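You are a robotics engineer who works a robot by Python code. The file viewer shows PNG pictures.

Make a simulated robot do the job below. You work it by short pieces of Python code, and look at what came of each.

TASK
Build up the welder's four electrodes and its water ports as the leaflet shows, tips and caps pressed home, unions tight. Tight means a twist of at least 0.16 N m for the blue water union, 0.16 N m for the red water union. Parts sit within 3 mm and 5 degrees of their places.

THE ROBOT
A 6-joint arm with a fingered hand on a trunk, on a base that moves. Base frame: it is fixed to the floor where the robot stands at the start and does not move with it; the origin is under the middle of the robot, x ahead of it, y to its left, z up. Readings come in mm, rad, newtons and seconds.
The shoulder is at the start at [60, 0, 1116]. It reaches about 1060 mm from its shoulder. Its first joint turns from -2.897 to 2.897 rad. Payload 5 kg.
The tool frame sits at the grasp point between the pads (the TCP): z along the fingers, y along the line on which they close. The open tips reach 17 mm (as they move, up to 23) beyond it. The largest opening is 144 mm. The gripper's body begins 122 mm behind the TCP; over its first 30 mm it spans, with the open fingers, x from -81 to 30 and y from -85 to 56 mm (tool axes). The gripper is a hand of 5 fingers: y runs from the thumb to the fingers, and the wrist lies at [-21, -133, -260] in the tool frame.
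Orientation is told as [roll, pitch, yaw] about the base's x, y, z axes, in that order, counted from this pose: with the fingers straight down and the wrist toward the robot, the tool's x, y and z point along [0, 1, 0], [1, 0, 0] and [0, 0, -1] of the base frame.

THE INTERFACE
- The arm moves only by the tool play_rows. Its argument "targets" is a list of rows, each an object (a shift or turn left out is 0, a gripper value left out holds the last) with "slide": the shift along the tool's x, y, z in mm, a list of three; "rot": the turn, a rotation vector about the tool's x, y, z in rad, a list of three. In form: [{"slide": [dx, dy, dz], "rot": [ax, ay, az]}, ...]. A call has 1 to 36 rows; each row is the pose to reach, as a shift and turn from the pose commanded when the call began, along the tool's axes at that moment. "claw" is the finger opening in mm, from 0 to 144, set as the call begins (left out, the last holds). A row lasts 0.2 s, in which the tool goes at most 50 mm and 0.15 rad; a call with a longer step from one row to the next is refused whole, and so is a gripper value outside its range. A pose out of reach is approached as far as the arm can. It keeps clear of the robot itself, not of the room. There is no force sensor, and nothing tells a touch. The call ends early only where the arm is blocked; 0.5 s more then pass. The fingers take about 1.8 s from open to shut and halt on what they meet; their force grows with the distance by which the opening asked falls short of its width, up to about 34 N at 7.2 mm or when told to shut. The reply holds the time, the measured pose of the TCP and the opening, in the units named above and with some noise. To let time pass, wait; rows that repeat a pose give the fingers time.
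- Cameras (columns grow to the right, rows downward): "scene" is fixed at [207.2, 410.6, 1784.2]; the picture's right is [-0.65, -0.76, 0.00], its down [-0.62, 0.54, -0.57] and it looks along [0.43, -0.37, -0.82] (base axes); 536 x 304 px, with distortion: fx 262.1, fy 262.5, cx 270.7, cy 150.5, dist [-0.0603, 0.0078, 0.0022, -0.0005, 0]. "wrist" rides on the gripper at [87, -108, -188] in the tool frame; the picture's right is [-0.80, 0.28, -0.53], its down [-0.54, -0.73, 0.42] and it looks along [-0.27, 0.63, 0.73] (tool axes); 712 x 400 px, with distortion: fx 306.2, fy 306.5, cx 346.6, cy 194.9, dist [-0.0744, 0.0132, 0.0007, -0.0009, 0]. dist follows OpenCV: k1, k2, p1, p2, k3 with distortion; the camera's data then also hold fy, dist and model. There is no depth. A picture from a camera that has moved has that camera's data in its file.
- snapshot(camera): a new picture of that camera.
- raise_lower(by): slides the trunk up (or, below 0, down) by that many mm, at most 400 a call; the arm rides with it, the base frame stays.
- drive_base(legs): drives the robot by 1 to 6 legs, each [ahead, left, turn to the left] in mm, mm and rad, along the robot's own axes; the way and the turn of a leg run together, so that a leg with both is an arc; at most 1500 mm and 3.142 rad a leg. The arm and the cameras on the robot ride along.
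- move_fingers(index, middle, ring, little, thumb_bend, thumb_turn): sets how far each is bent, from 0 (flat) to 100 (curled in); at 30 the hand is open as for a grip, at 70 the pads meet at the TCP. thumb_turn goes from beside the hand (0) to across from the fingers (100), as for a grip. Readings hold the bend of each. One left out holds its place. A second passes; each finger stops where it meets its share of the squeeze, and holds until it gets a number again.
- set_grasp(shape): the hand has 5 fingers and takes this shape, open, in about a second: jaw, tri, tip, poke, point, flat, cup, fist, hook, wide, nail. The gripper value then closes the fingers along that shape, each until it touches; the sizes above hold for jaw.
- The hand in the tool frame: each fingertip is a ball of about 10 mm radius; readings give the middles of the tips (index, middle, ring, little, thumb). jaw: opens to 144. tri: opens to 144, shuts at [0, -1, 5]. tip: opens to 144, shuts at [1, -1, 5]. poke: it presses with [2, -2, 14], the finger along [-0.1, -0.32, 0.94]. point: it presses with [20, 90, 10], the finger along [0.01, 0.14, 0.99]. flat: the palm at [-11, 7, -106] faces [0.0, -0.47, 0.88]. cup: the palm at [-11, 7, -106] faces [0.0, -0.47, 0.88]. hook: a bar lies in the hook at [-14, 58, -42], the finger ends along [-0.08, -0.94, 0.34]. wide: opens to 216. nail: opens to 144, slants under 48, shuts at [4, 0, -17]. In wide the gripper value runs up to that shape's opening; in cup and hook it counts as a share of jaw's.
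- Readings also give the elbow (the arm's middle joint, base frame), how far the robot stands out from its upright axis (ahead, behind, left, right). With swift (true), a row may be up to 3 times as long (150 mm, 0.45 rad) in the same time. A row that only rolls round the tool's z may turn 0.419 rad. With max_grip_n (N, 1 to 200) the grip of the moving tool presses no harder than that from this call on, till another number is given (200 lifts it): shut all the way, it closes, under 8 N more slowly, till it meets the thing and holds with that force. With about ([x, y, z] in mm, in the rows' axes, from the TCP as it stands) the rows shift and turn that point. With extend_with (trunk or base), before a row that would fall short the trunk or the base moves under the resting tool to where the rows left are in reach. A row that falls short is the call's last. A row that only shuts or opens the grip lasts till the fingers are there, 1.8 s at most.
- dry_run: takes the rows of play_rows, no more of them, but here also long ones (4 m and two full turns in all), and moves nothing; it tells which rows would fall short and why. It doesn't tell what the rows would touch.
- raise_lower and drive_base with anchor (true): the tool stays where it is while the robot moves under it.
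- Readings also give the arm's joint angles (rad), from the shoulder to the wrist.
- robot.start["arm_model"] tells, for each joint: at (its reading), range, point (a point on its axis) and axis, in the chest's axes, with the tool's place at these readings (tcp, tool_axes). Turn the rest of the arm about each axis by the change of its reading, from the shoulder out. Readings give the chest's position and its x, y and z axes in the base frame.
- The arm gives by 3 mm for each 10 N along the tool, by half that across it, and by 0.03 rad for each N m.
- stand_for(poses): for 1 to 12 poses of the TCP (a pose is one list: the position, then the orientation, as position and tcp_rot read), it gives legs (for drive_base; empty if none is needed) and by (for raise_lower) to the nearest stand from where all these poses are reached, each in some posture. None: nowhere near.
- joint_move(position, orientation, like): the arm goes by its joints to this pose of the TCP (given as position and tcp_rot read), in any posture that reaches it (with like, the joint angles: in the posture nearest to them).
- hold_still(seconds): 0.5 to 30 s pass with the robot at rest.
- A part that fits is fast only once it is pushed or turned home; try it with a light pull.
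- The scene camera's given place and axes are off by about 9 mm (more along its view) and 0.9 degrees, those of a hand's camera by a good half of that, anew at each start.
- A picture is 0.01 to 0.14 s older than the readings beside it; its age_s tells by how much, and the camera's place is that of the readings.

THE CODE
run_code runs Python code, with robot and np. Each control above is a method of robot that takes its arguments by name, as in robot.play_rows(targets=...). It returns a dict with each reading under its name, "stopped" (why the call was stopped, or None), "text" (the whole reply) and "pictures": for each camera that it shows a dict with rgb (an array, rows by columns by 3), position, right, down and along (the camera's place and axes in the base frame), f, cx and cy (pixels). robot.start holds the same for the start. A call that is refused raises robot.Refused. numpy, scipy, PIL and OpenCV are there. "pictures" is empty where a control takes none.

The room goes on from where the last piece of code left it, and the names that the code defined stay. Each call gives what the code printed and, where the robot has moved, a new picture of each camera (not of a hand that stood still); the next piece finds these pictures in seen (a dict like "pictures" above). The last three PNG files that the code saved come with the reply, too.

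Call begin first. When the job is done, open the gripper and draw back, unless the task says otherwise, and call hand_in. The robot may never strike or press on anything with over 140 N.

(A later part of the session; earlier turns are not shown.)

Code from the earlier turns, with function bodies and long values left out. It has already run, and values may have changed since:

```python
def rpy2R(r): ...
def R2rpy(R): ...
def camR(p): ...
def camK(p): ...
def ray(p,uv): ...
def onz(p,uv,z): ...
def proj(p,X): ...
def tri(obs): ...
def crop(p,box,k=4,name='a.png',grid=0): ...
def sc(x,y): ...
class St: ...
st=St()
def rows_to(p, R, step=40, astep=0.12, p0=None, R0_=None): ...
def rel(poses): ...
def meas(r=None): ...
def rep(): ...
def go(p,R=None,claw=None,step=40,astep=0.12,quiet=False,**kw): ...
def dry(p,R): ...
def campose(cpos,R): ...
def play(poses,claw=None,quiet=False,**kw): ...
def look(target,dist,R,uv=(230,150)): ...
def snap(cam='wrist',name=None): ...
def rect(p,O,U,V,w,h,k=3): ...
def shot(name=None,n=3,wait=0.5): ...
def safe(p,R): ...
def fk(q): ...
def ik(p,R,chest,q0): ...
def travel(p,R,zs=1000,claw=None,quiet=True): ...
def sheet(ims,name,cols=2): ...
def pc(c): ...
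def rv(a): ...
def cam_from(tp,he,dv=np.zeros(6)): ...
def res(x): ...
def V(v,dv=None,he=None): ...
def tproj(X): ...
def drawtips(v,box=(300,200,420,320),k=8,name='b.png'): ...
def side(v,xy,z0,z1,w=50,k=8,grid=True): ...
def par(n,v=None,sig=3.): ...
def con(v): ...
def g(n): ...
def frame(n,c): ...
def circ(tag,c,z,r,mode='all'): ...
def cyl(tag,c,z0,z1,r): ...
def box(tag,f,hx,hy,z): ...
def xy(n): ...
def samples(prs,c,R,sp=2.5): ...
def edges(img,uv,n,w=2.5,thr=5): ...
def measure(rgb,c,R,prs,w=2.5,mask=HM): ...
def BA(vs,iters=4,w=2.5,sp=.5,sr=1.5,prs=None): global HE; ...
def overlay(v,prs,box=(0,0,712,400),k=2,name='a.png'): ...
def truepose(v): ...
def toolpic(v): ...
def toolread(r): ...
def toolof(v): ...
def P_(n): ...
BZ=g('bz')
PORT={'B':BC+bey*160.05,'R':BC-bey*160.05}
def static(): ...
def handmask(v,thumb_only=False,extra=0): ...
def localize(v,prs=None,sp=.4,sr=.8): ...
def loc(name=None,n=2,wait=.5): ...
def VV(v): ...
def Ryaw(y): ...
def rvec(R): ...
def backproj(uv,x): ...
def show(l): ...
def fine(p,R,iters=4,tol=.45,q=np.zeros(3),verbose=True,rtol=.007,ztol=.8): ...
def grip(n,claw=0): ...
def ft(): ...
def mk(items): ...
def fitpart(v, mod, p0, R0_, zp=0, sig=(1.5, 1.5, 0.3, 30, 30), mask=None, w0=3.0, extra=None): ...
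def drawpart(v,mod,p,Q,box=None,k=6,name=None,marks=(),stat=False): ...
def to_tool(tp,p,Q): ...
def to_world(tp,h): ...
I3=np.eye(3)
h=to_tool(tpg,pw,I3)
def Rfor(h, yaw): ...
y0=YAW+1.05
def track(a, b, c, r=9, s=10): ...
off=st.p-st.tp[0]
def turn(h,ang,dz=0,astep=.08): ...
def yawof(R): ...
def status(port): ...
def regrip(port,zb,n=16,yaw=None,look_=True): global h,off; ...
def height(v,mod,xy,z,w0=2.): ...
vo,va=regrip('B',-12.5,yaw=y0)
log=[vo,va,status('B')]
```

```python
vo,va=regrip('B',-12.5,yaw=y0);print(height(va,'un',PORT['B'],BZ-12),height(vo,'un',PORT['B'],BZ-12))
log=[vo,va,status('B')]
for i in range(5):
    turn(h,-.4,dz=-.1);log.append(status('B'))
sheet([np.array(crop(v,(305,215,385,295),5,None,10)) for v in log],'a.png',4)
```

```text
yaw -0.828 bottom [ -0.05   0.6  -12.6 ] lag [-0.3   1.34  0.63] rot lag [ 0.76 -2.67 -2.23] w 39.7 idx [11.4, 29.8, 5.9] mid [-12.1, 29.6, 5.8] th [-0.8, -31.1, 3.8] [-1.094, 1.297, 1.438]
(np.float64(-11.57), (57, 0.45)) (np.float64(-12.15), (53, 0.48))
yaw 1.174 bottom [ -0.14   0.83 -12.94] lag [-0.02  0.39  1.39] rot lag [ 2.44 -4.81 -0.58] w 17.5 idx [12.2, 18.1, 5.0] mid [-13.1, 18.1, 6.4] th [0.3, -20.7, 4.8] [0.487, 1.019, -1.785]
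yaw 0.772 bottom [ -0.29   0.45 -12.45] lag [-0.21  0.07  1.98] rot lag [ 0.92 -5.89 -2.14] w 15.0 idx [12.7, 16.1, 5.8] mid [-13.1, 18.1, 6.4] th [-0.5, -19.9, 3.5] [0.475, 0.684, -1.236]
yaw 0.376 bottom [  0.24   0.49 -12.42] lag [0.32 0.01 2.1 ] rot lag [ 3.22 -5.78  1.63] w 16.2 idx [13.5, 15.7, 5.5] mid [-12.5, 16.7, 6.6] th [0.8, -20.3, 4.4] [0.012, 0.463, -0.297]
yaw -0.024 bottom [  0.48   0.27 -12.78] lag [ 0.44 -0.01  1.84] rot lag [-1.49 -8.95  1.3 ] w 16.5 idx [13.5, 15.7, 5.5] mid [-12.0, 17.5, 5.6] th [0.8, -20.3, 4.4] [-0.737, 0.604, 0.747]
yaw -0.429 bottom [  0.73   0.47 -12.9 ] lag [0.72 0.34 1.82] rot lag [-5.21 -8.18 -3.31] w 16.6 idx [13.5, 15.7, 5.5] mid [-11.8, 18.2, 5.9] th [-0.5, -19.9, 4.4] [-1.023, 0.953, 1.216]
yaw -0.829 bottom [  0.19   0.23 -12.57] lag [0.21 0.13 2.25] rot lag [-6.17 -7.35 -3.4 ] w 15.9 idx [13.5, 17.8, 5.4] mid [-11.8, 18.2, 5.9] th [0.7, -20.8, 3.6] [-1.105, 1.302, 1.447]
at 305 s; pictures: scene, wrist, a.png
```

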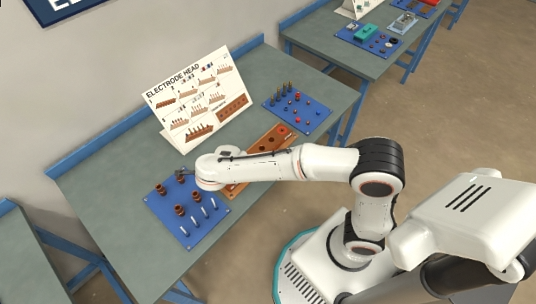

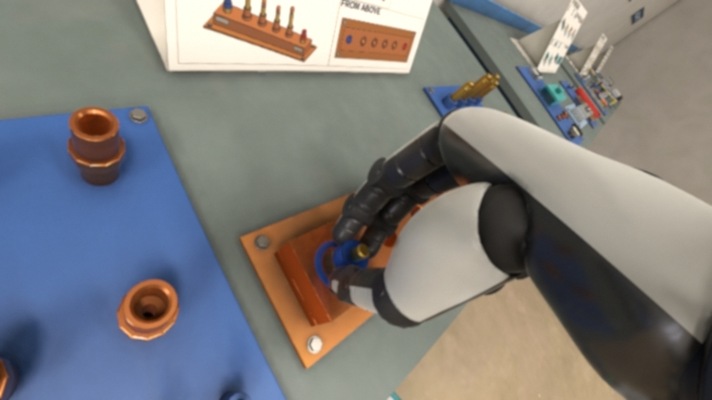

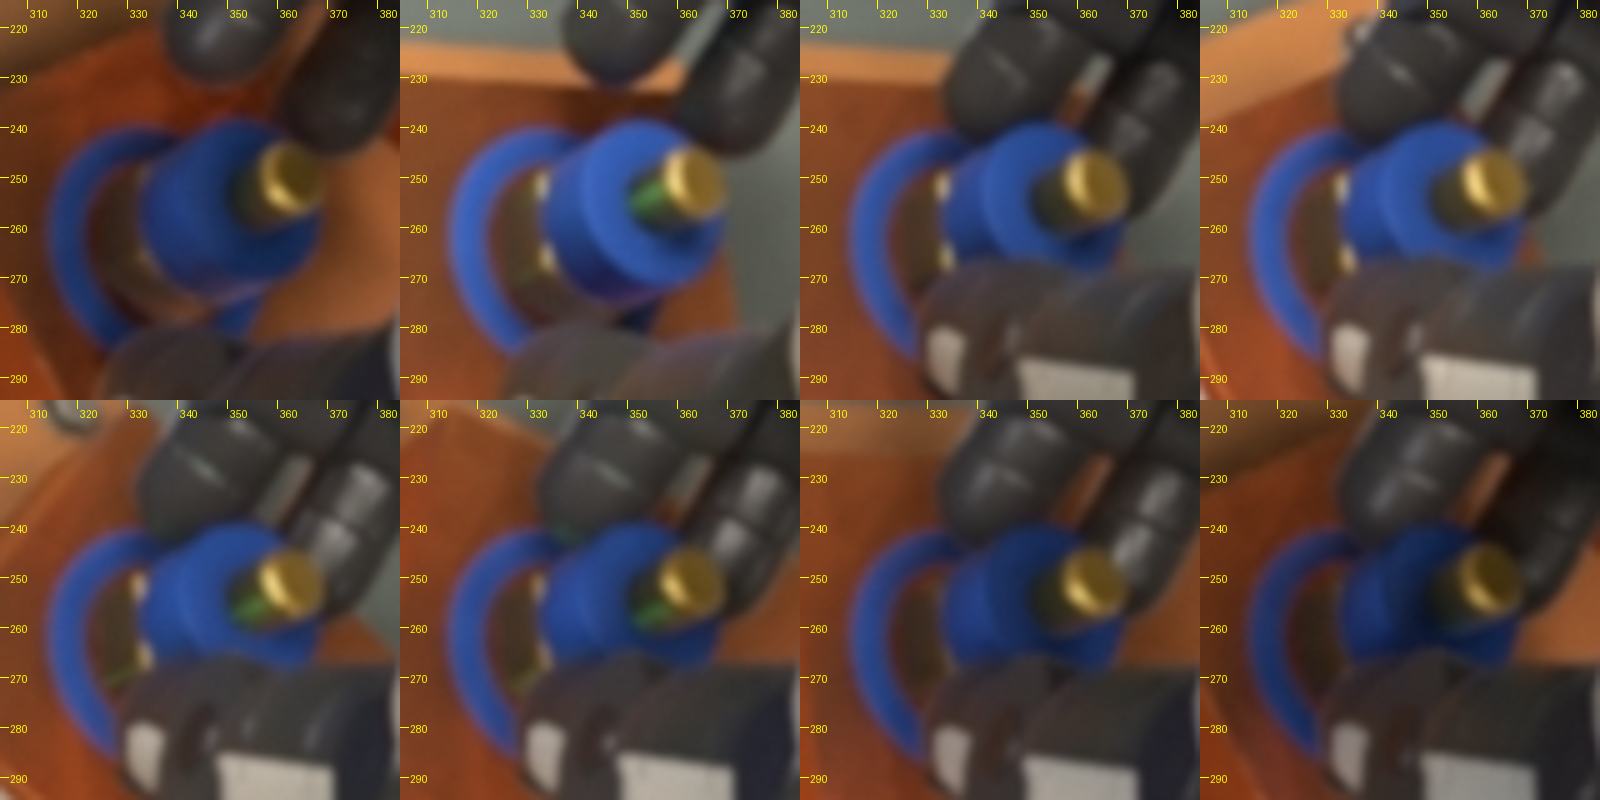

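```python
def stroke(port,zb,n=16,yaw=None,k=5,da=-.4):
    global log,vo,va
    vo,va=regrip(port,zb,n,yaw=y0 if yaw is None else yaw);print(height(va,'un',PORT[port],BZ-12.5),height(vo,'un',PORT[port],BZ-12.5))
    log=[vo,va,status(port)]
    for i in range(k):
        turn(h,da,dz=-.05);log.append(status(port))
    sheet([np.array(crop(v,(305,215,385,295),5,None,10)) for v in log],'a.png',4)
stroke('B',-12.8)
```

```text
yaw -0.829 bottom [ -1.4    0.26 -13.88] lag [-1.13 -0.07 -0.25] rot lag [-0.14 -0.98 -3.19] w 39.6 idx [12.9, 30.2, 6.1] mid [-13.7, 30.0, 6.5] th [-0.3, -30.6, 4.0] [-1.094, 1.299, 1.44]
(np.float64(-11.98), (57, 0.51)) (np.float64(-12.3), (50, 0.39))
yaw 1.173 bottom [  0.59   0.27 -13.02] lag [ 0.08 -0.15  1.26] rot lag [ 3.27 -5.04 -2.  ] w 16.6 idx [12.9, 17.4, 5.2] mid [-11.5, 17.5, 5.5] th [0.0, -19.5, 4.0] [0.487, 1.018, -1.785]
yaw 0.773 bottom [  0.16   0.22 -12.8 ] lag [-0.43 -0.22  1.52] rot lag [ 3.71 -7.09 -1.32] w 16.7 idx [12.9, 17.4, 5.2] mid [-11.9, 18.4, 5.8] th [0.0, -19.5, 4.0] [0.483, 0.682, -1.244]
yaw 0.374 bottom [  0.41  -0.42 -12.89] lag [-0.07 -0.6   1.49] rot lag [-2.79 -4.28 -1.01] w 16.7 idx [12.9, 17.4, 5.2] mid [-11.9, 18.4, 5.8] th [0.9, -19.7, 4.1] [-0.01, 0.468, -0.278]
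yaw -0.027 bottom [  0.34  -0.4  -12.92] lag [-0.34 -0.72  1.5 ] rot lag [ 0.58 -9.48 -1.84] w 16.7 idx [12.9, 17.4, 5.2] mid [-11.4, 16.4, 6.1] th [0.9, -19.7, 4.1] [-0.738, 0.602, 0.75]
yaw -0.422 bottom [  0.33   0.02 -12.84] lag [-0.1  -0.24  1.64] rot lag [-0.89 -3.15  3.51] w 16.2 idx [12.8, 17.1, 5.8] mid [-11.6, 17.2, 6.3] th [0.9, -19.7, 4.1] [-1.009, 0.942, 1.201]
yaw -0.827 bottom [ -0.    -0.23 -13.25] lag [-0.33 -0.41  1.28] rot lag [-2.88 -0.54 -1.45] w 15.8 idx [12.8, 17.1, 5.8] mid [-11.6, 17.2, 6.3] th [0.9, -19.7, 4.1] [-1.096, 1.299, 1.436]
at 328 s; pictures: scene, wrist, a.png
```

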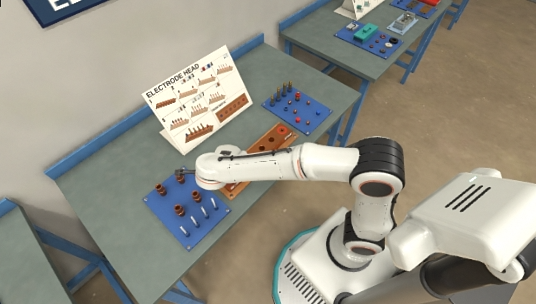

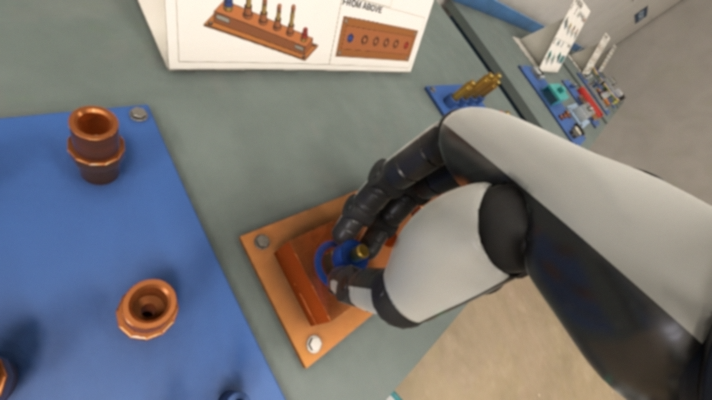

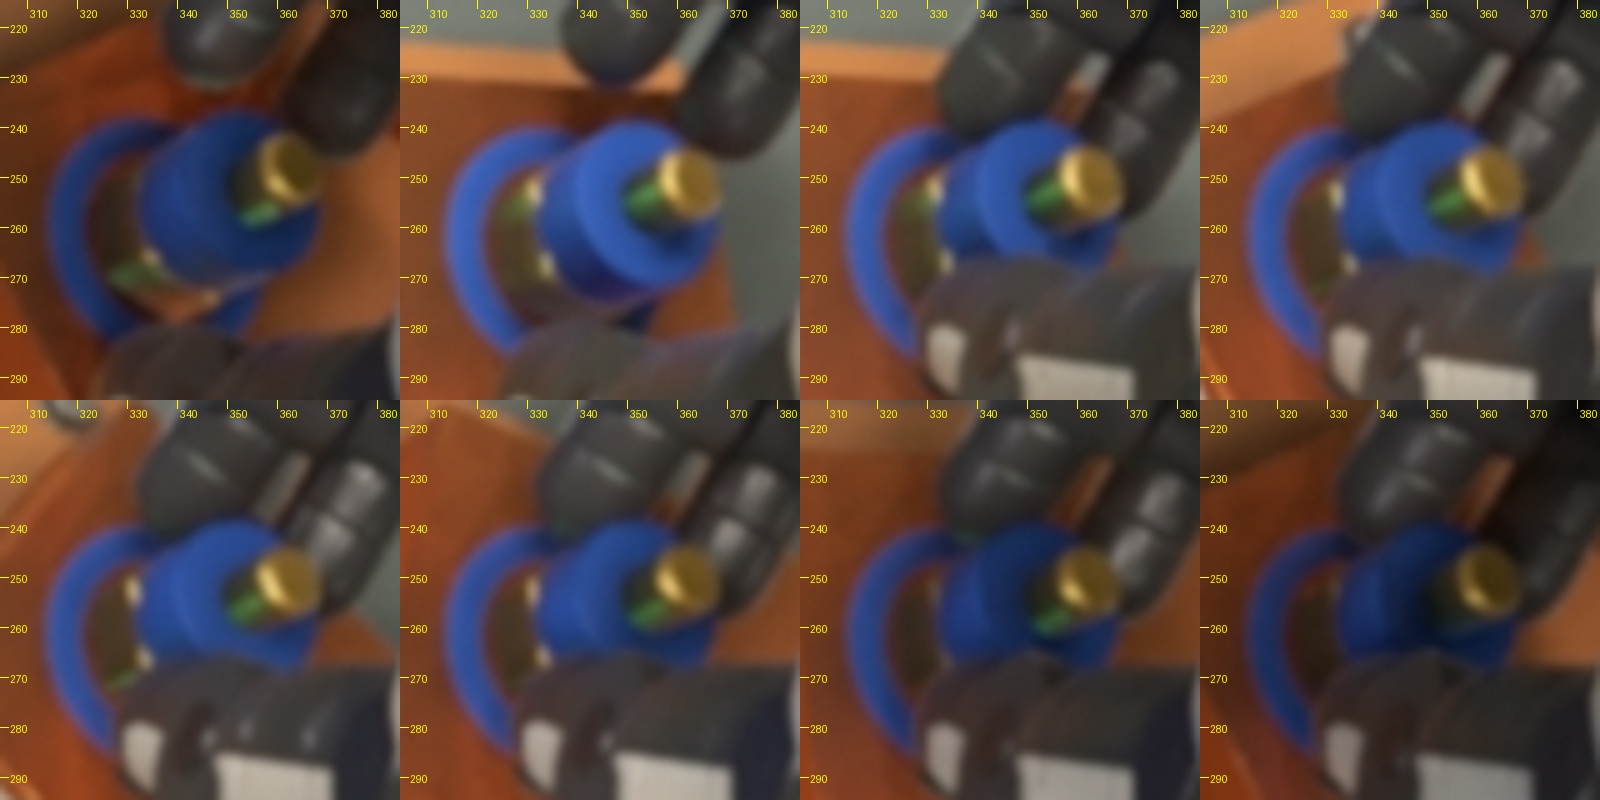

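```python
stroke('B',-13.2)
```

```text
yaw -0.828 bottom [ -0.77   0.02 -13.41] lag [-0.98 -0.29 -0.07] rot lag [ 0.29  2.7  -2.13] w 40.2 idx [11.8, 30.0, 5.2] mid [-11.2, 30.6, 5.0] th [0.2, -31.8, 4.2] [-1.091, 1.299, 1.433]
(np.float64(-12.39), (57, 0.57)) (np.float64(-12.77), (50, 0.38))
yaw 1.171 bottom [  0.2   -0.32 -13.52] lag [-0.02 -0.4   1.3 ] rot lag [ 6.47  1.49 -3.11] w 15.7 idx [12.0, 18.2, 5.5] mid [-11.9, 18.1, 5.5] th [-0.5, -20.0, 4.0] [0.487, 1.026, -1.787]
yaw 0.769 bottom [ -0.55  -1.06 -13.57] lag [-0.94 -0.85  1.31] rot lag [-0.82 -2.91 -5.12] w 16.1 idx [13.3, 17.9, 5.5] mid [-12.7, 17.9, 5.1] th [0.2, -18.4, 3.5] [0.471, 0.684, -1.232]
yaw 0.379 bottom [ -0.7   -0.37 -13.64] lag [-1.11 -0.31  1.28] rot lag [ 2.63 -3.6   4.43] w 16.2 idx [13.3, 17.9, 5.5] mid [-12.7, 17.9, 5.1] th [0.2, -18.4, 3.5] [0.019, 0.464, -0.309]
yaw -0.030 bottom [ -0.35  -0.49 -13.86] lag [-0.73 -0.31  1.11] rot lag [-0.08 -2.56 -4.23] w 16.2 idx [13.3, 17.9, 5.5] mid [-13.1, 16.8, 5.9] th [-0.3, -20.1, 3.7] [-0.73, 0.607, 0.742]
yaw -0.427 bottom [  0.15  -0.11 -14.22] lag [-0.44  0.11  0.8 ] rot lag [-1.31 -7.9  -1.93] w 16.2 idx [12.7, 16.6, 6.5] mid [-13.1, 16.8, 5.9] th [-0.3, -20.1, 3.7] [-1.019, 0.944, 1.218]
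yaw -0.824 bottom [  0.44  -0.19 -14.18] lag [-0.1   0.05  0.89] rot lag [-1.8  -6.67  1.14] w 16.3 idx [12.0, 17.2, 5.1] mid [-13.1, 16.8, 5.9] th [0.5, -20.3, 4.8] [-1.1, 1.29, 1.447]
at 350 s; pictures: scene, wrist, a.png
```

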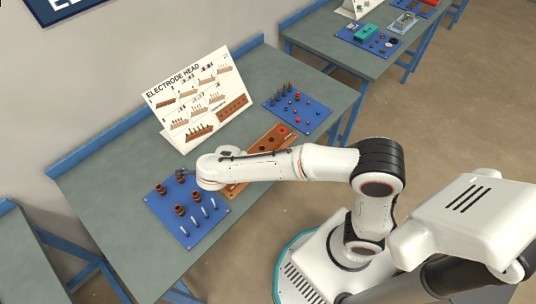

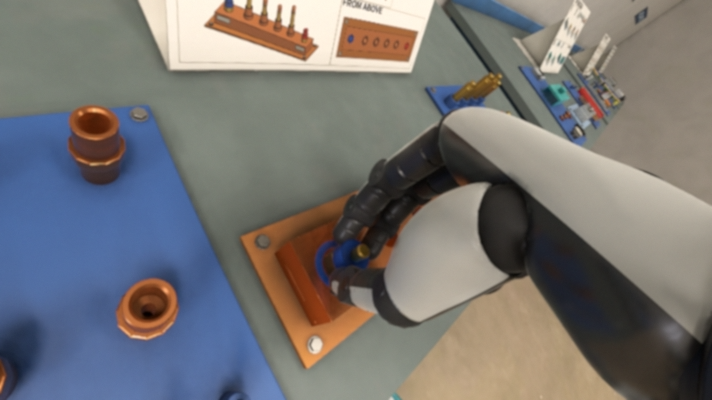

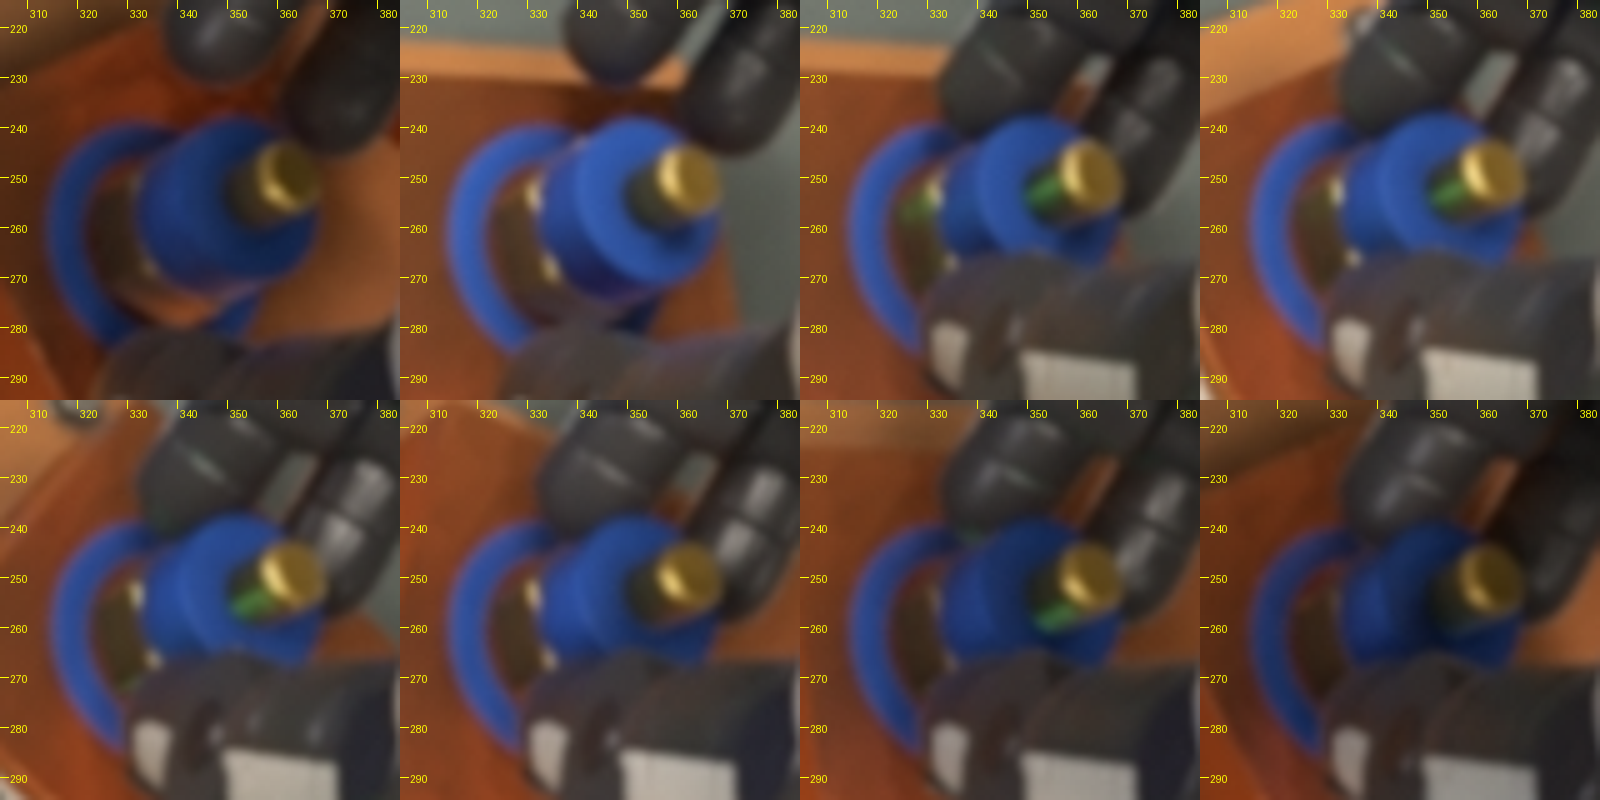

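```python
stroke('B',-13.6)
```

```text
yaw -0.823 bottom [  0.17  -1.38 -14.47] lag [-0.19 -1.06 -0.6 ] rot lag [-3.66 -2.28  2.62] w 38.8 idx [11.7, 30.6, 6.7] mid [-12.8, 30.4, 4.5] th [-0.2, -32.3, 4.5] [-1.098, 1.29, 1.44]
(np.float64(-12.52), (57, 0.58)) (np.float64(-12.9), (51, 0.45))
yaw 1.178 bottom [ -0.05  -0.29 -14.2 ] lag [-0.09 -0.07  1.02] rot lag [ 0.18  1.4  -1.06] w 16.4 idx [12.0, 18.2, 4.6] mid [-12.6, 16.6, 5.1] th [-0.7, -19.5, 4.2] [0.482, 1.021, -1.787]
yaw 0.774 bottom [ -0.19  -0.52 -14.42] lag [-0.32 -0.3   0.85] rot lag [ 0.3  -0.88 -4.86] w 16.1 idx [12.8, 17.8, 4.3] mid [-12.3, 18.1, 6.0] th [-0.2, -19.9, 4.4] [0.471, 0.681, -1.234]
yaw 0.376 bottom [ -0.26  -0.52 -14.5 ] lag [-0.56 -0.3   0.81] rot lag [ 0.26 -5.28 -2.81] w 16.1 idx [12.8, 17.8, 4.3] mid [-12.3, 18.1, 6.0] th [-0.2, -19.9, 4.4] [-0.01, 0.459, -0.276]
yaw -0.025 bottom [ -0.08  -0.43 -14.55] lag [-0.17 -0.2   0.82] rot lag [ 0.25  0.07 -3.81] w 16.1 idx [12.5, 18.5, 5.1] mid [-13.1, 17.4, 5.3] th [0.3, -19.2, 3.6] [-0.724, 0.611, 0.73]
yaw -0.424 bottom [ -0.35  -0.07 -14.61] lag [-0.45  0.13  0.8 ] rot lag [ 0.79 -0.1  -2.91] w 16.1 idx [12.5, 18.5, 5.1] mid [-13.1, 17.4, 5.3] th [0.3, -19.2, 3.6] [-1.009, 0.948, 1.201]
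yaw -0.825 bottom [ -0.57   0.22 -14.3 ] lag [-0.65  0.52  1.16] rot lag [-1.8   0.09 -4.05] w 15.5 idx [12.5, 18.5, 5.1] mid [-13.1, 17.4, 5.3] th [-0.4, -20.1, 4.3] [-1.094, 1.3, 1.433]
at 373 s; pictures: scene, wrist, a.png
```

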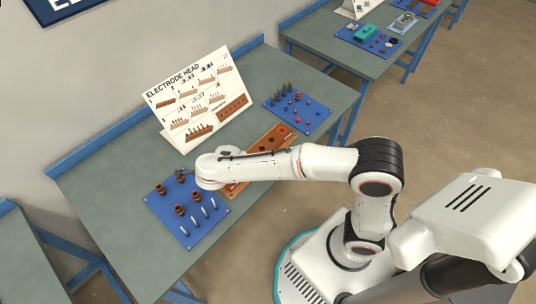

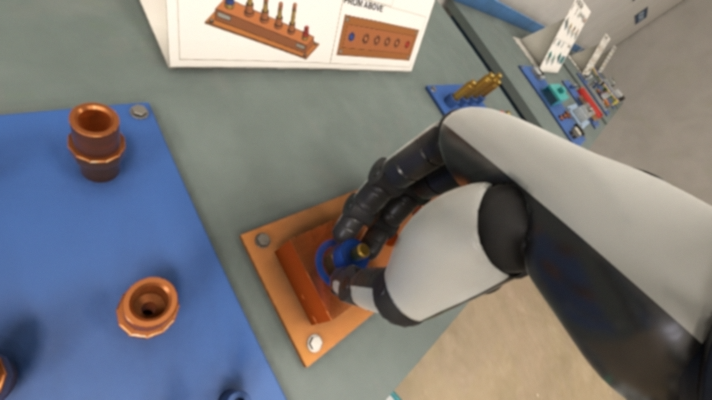

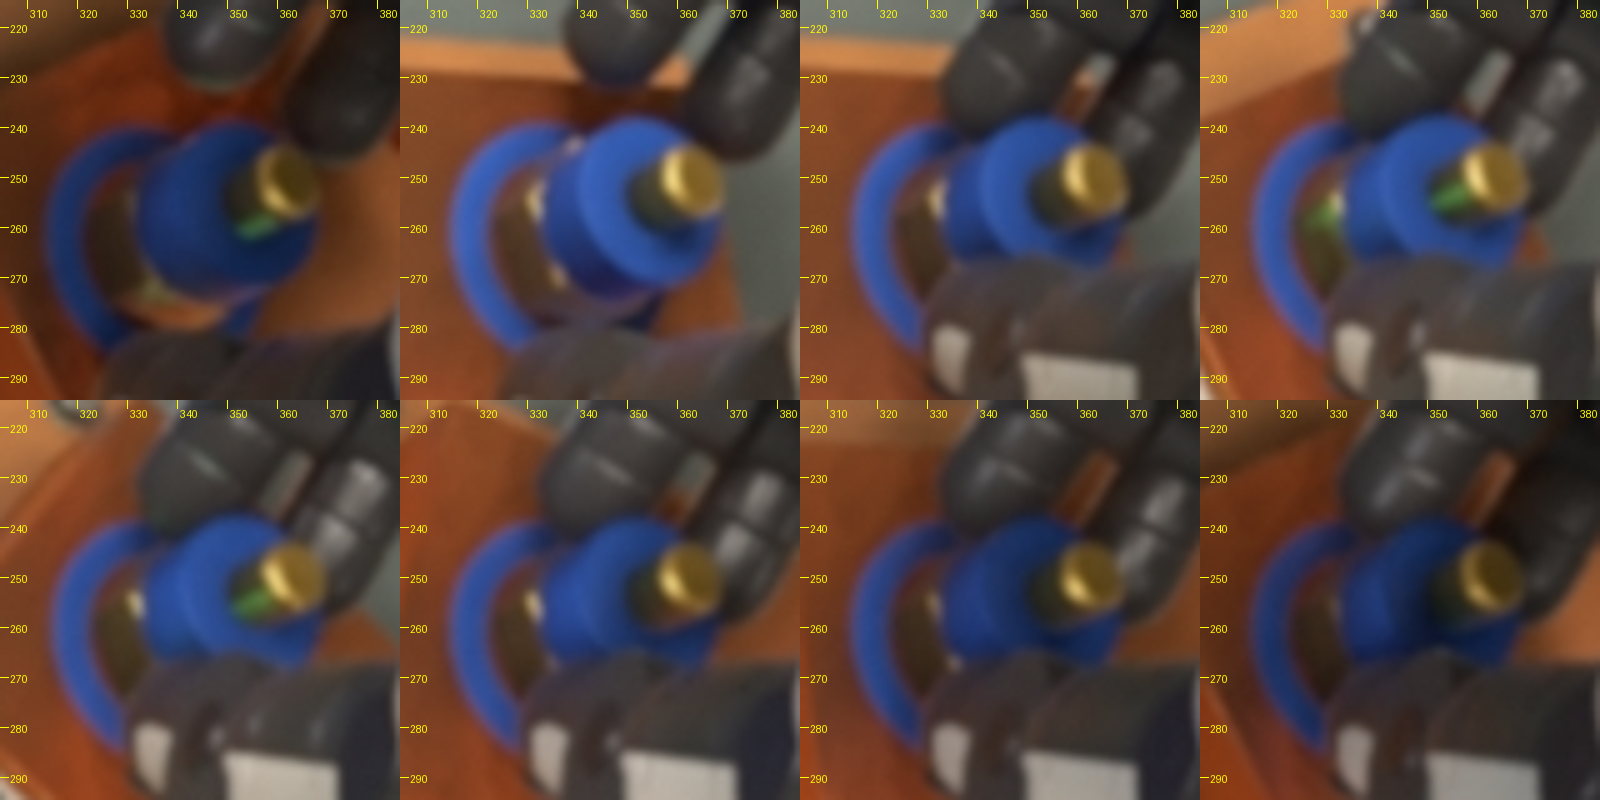

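```python
go(st.p+[0,0,2],quiet=True);status('B');go(st.p+[0,0,2],quiet=True);status('B');go(st.p+[0,0,-2.5],quiet=True)
play([(st.p,st.R)],claw=40,quiet=True)
go(st.p+[0,0,60],step=15,quiet=True)
R=rpy2R([0.2,-0.45,0.4]);p,d=look(np.r_[PORT['B'],900],230,R,(190,130));print(p,safe(p,R),dry(p,R)[:22])
```

```text
yaw -0.824 bottom [ -0.68  -0.22 -14.34] lag [-0.77  0.03 -0.87] rot lag [-0.54  0.08 -3.13] w 15.5 idx [12.5, 18.5, 5.1] mid [-12.3, 17.5, 5.1] th [-0.4, -20.1, 4.3] [-1.093, 1.299, 1.431]
yaw -0.825 bottom [ -0.7   -0.15 -14.  ] lag [-0.75  0.12 -2.53] rot lag [-1.13  1.02 -3.73] w 15.5 idx [12.5, 18.5, 5.1] mid [-12.3, 17.5, 5.1] th [-0.4, -20.1, 4.3] [-1.094, 1.302, 1.429]
[737.58  85.48 863.14] (np.float64(849.0208459250424), np.float64(194.52501429219174)) would fall short: row
at 380 s; pictures: scene, wrist
```

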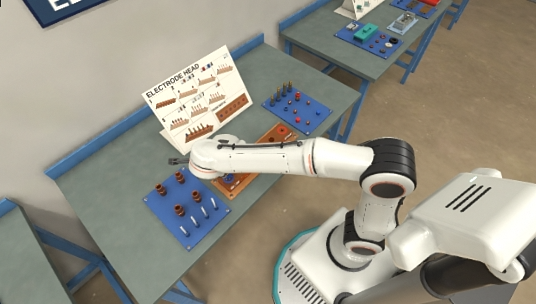

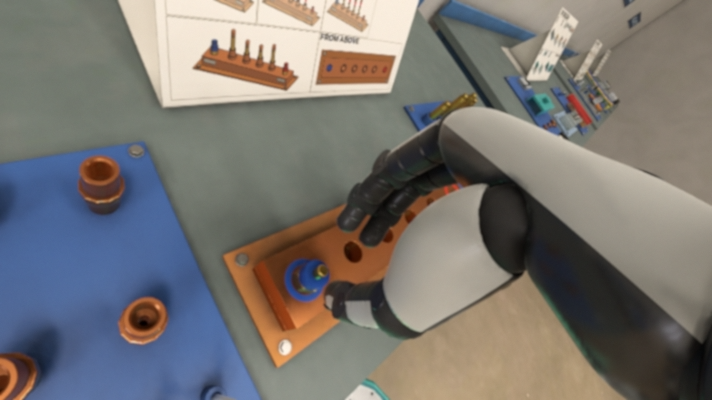

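```python
R=rpy2R([0.2,-0.35,0.4]);p=np.array([675,30,945.])
travel(p,R,zs=985,claw=15);loc('sideB',n=4)
sheet([side(VV(st.v),PORT['B'],865,945,60,10),side(V('R5'),P_('unR'),845,925,60,10)],'a.png')
```

```text
at 385 s; pictures: scene, wrist, a.png
```

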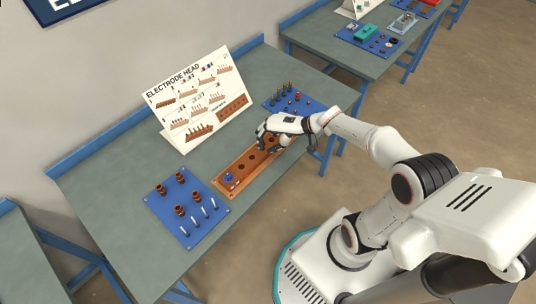

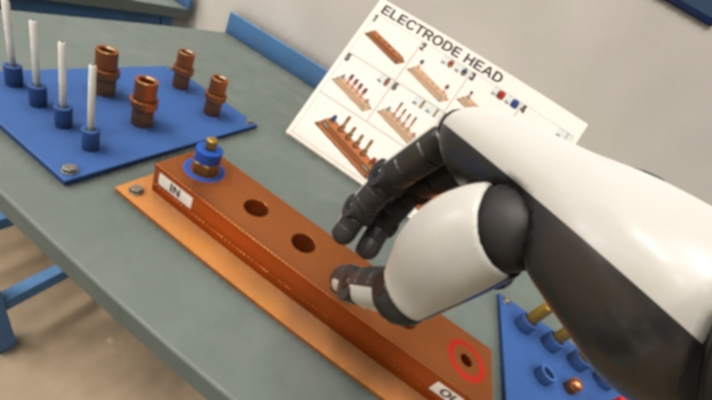

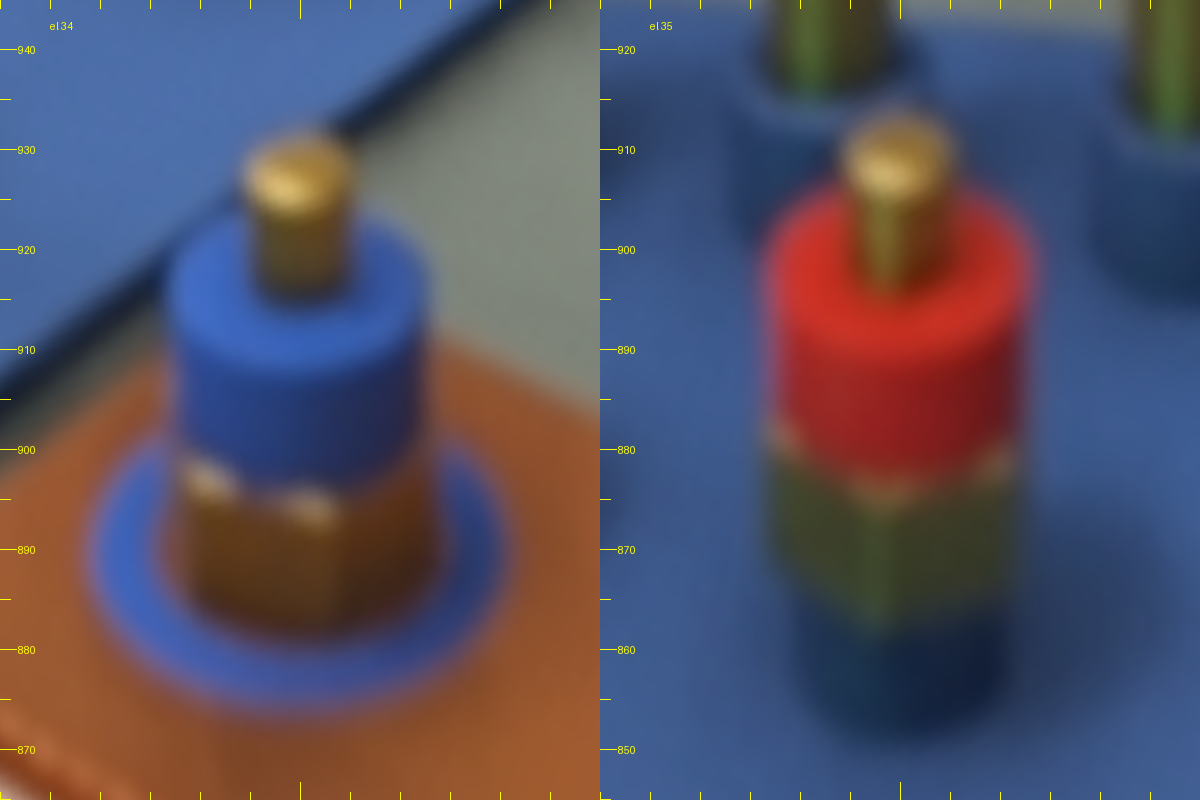

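```python
def approach_port(port,zb,yaw,n):
    global h,off
    h=(np.array([0,1.0,39.05]),Ryaw(yaw).T);R=Ryaw(yaw);tgt=np.r_[PORT[port],BZ+zb]
    travel(tgt-R@h[0]+[0,0,40],R,zs=985,claw=40);fine(tgt+[0,0,35],R,q=h[0],verbose=False,iters=1)
    go(st.p+[0,0,-35],step=10,quiet=True);fine(tgt,R,q=h[0],verbose=False);off=st.p-st.tp[0];va=st.v
    grip(n);go(st.p+[0,0,-1.],quiet=True);return va
va=approach_port('B',-13.8,y0,22);print(height(va,'un',PORT['B'],BZ-13))
log=[va,status('B')]
for i in range(6):
    turn(h,-1/3,dz=-.05);log.append(status('B'))
sheet([np.array(crop(v,(305,215,385,295),5,None,10)) for v in log],'a.png',4)
```

```text
(np.float64(-13.39), (55, 0.57))
yaw 1.174 bottom [  0.2    0.37 -14.04] lag [ 0.1  -0.25  0.8 ] rot lag [-0.81  3.76 -7.26] w 16.6 idx [12.8, 16.1, 6.2] mid [-12.2, 17.4, 5.4] th [1.6, -20.0, 4.0] [0.482, 1.023, -1.784]
yaw 0.847 bottom [ -0.08   0.34 -13.78] lag [-0.38 -0.37  1.1 ] rot lag [ 1.41 -1.61 -0.46] w 16.8 idx [12.8, 16.1, 6.2] mid [-12.9, 17.9, 5.2] th [0.0, -19.7, 3.4] [0.508, 0.738, -1.367]
yaw 0.514 bottom [  0.09   0.16 -13.94] lag [-0.18 -0.48  1.01] rot lag [-0.27 -0.81 -0.88] w 16.8 idx [13.4, 16.1, 5.6] mid [-12.0, 16.8, 4.6] th [0.2, -19.7, 4.1] [0.244, 0.506, -0.679]
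yaw 0.186 bottom [  0.08   1.12 -14.16] lag [-0.27  0.29  0.83] rot lag [ 4.42 -2.96  4.6 ] w 16.8 idx [13.4, 15.0, 5.1] mid [-11.0, 18.0, 5.5] th [-1.4, -19.6, 3.0] [-0.393, 0.476, 0.276]
yaw -0.145 bottom [  0.53   0.88 -14.61] lag [0.18 0.12 0.43] rot lag [ 2.5  -2.76  6.92] w 17.5 idx [13.4, 15.0, 5.1] mid [-12.0, 16.4, 4.6] th [-1.0, -20.3, 3.0] [-0.857, 0.696, 0.932]
yaw -0.486 bottom [  4.28   3.11 -14.43] lag [3.63 2.41 0.65] rot lag [  1.04 -10.7   -0.67] w 15.8 idx [12.5, 12.7, 3.9] mid [-11.8, 18.0, 4.8] th [10.5, -15.1, 2.3] [-1.049, 0.998, 1.271]
yaw -0.813 bottom [  5.07   3.07 -14.37] lag [4.41 2.43 0.76] rot lag [ -0.39 -10.83   5.54] w 17.3 idx [12.4, 10.2, 3.6] mid [-13.3, 18.7, 5.3] th [7.2, -17.1, 1.6] [-1.105, 1.285, 1.447]
at 409 s; pictures: scene, wrist, a.png
```

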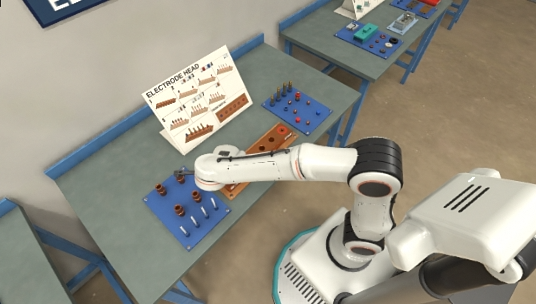

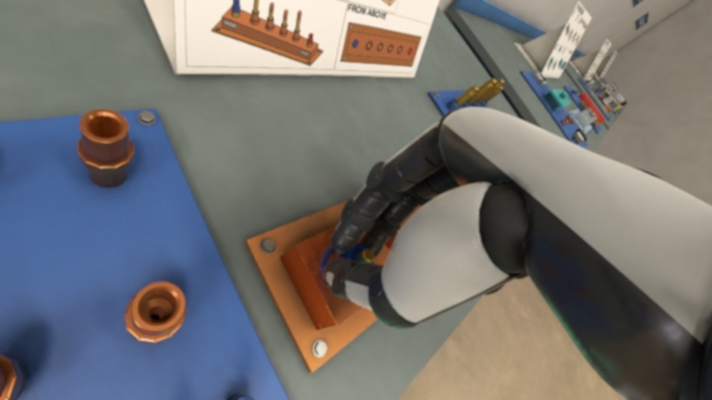

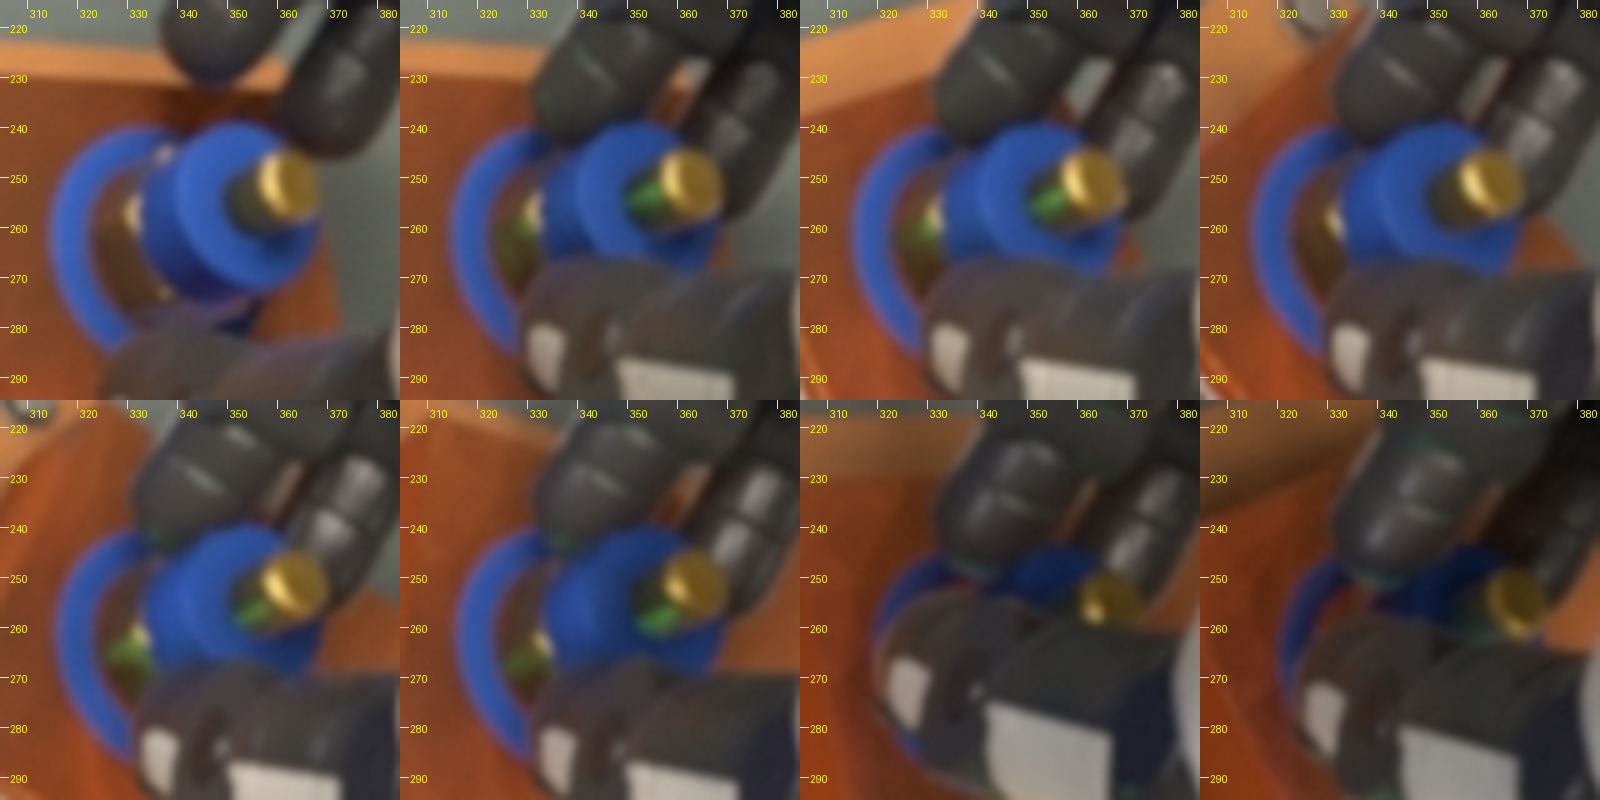

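```python
play([(st.p,st.R)],claw=40,quiet=True);vo=status('B')
turn(h,0.9-yawof(st.R),astep=.11);fine(np.r_[PORT['B'],BZ-14],Ryaw(.9),q=h[0],verbose=False);v1=status('B');print(height(v1,'un',PORT['B'],BZ-13.5))
def toprect(v,xy,z,w=50,k=10): return rect(VV(v),np.r_[xy,z]+np.array([-w/2,w/2,0]),np.array([0,-1.,0]),np.array([1.,0,0]),w,w,k)
sheet([toprect(v,PORT['B'],BZ+13,50,8) for v in log[:6]+[vo,v1]],'a.png',4)
```

```text
yaw -0.820 bottom [  0.3   -0.69 -14.4 ] lag [ 0.04 -1.26  0.74] rot lag [-2.   -0.59 -1.62] w 38.3 idx [12.6, 29.7, 6.0] mid [-12.1, 29.9, 6.1] th [0.5, -32.3, 4.7] [-1.101, 1.295, 1.436]
yaw 0.896 bottom [  0.17  -0.16 -14.27] lag [-0.08 -0.84  0.87] rot lag [ 0.8  -0.18 -4.17] w 38.3 idx [12.6, 29.7, 6.0] mid [-12.1, 29.9, 6.1] th [0.5, -32.3, 4.7] [0.515, 0.78, -1.438]
(np.float64(-13.35), (56, 0.42))
at 416 s; pictures: scene, wrist, a.png
```

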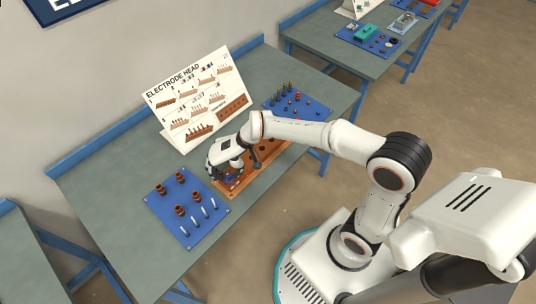

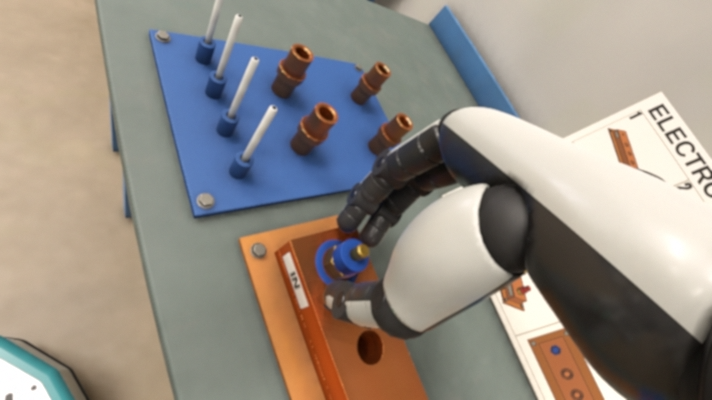

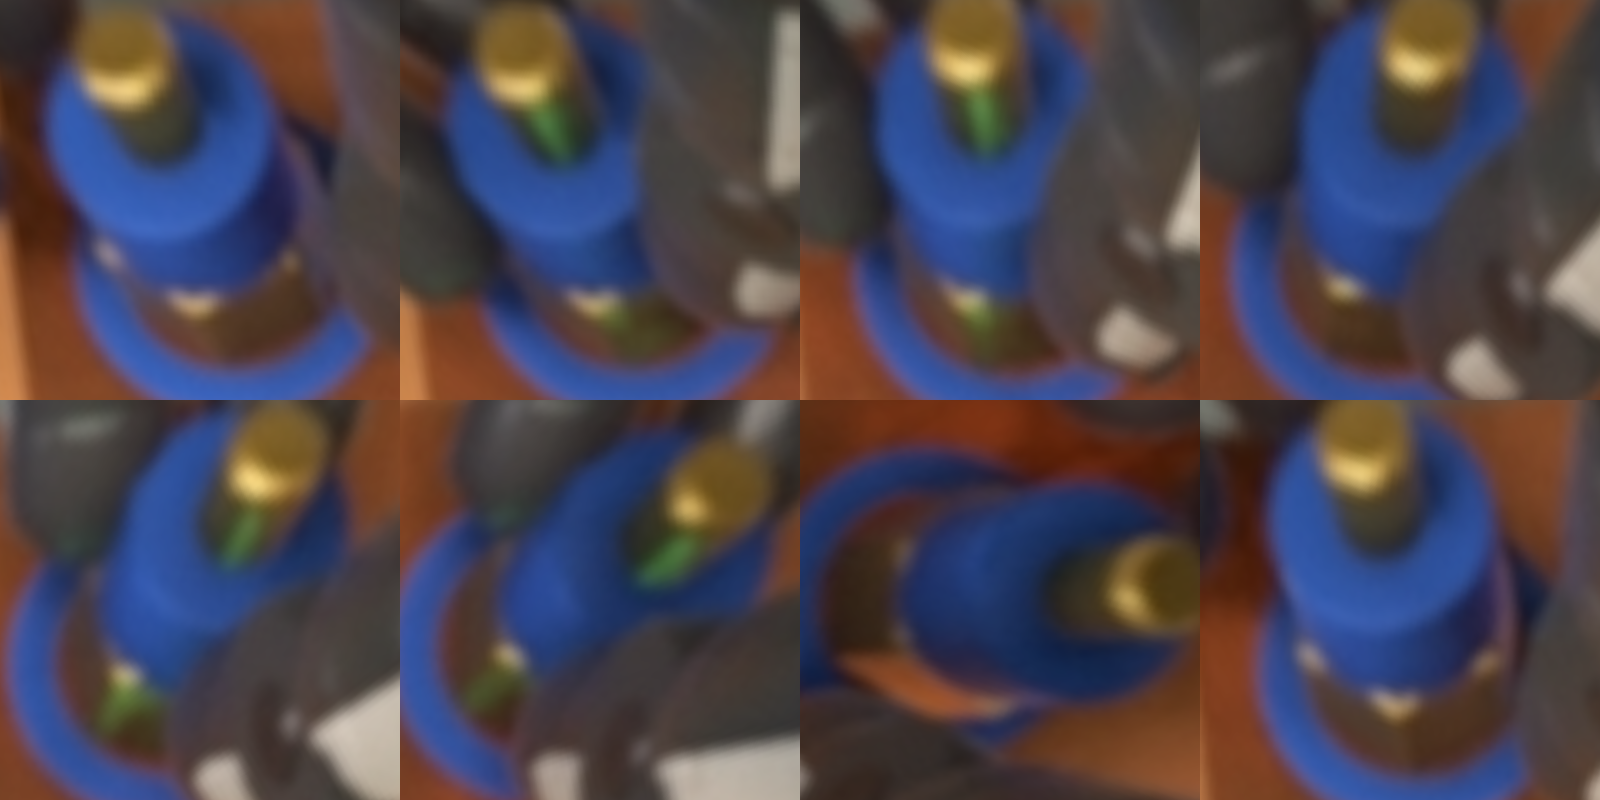

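```python
off=st.p-st.tp[0];grip(30);log=[status('B')];r0=rvec(st.tp[1]@st.R.T)
for i in range(5):
    turn(h,-.07);log.append(status('B'))
    if abs(st.last['fingertips'][4][0])>3.5: break
play([(st.p,st.R)],claw=40,quiet=True);log.append(status('B'))
sheet([toprect(v,PORT['B'],BZ+13,50,8) for v in [v1]+log],'a.png',4)
```

```text
yaw 0.896 bottom [ -0.14  -0.15 -14.68] lag [-0.33 -0.   -0.41] rot lag [ 1.1  -0.71 -3.78] w 15.8 idx [12.0, 16.6, 5.8] mid [-12.5, 16.8, 6.2] th [-0.2, -19.6, 3.5] [0.517, 0.78, -1.442]
yaw 0.830 bottom [ -0.36  -0.15 -14.66] lag [-0.44 -0.04 -0.39] rot lag [ 2.15  1.98 -0.42] w 14.2 idx [12.6, 17.1, 6.2] mid [-11.9, 17.7, 5.4] th [-1.4, -18.7, 4.2] [0.503, 0.728, -1.34]
yaw 0.761 bottom [ -0.49  -0.18 -14.74] lag [-0.69 -0.03 -0.46] rot lag [ 1.02 -1.11  0.62] w 13.7 idx [13.0, 15.3, 5.6] mid [-11.9, 17.7, 5.4] th [-0.8, -19.4, 4.6] [0.478, 0.668, -1.222]
yaw 0.691 bottom [ -0.51   0.04 -14.69] lag [-0.69  0.12 -0.42] rot lag [ 2.99 -0.64  1.17] w 13.6 idx [13.0, 15.3, 5.6] mid [-11.9, 17.7, 5.4] th [-2.2, -18.6, 4.5] [0.443, 0.618, -1.098]
yaw 0.630 bottom [ -0.66   0.27 -14.45] lag [-0.9   0.31 -0.18] rot lag [ 3.52 -2.41 10.21] w 13.3 idx [13.5, 15.9, 3.9] mid [-12.9, 17.9, 6.0] th [-3.3, -18.9, 4.5] [0.396, 0.571, -0.97]
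yaw 0.562 bottom [ -0.72   0.52 -14.41] lag [-1.15  0.66 -0.14] rot lag [ 0.96 -6.88 11.75] w 13.4 idx [13.3, 14.9, 4.9] mid [-12.9, 17.9, 6.0] th [-2.6, -18.4, 3.8] [0.318, 0.522, -0.805]
yaw 0.549 bottom [  0.1   -0.61 -14.41] lag [-0.09 -0.41 -0.13] rot lag [-0.43 -0.61 -0.94] w 41.4 idx [12.2, 29.5, 4.9] mid [-11.9, 29.9, 5.9] th [-0.7, -32.0, 3.3] [0.293, 0.524, -0.77]
at 425 s; pictures: scene, wrist, a.png
```

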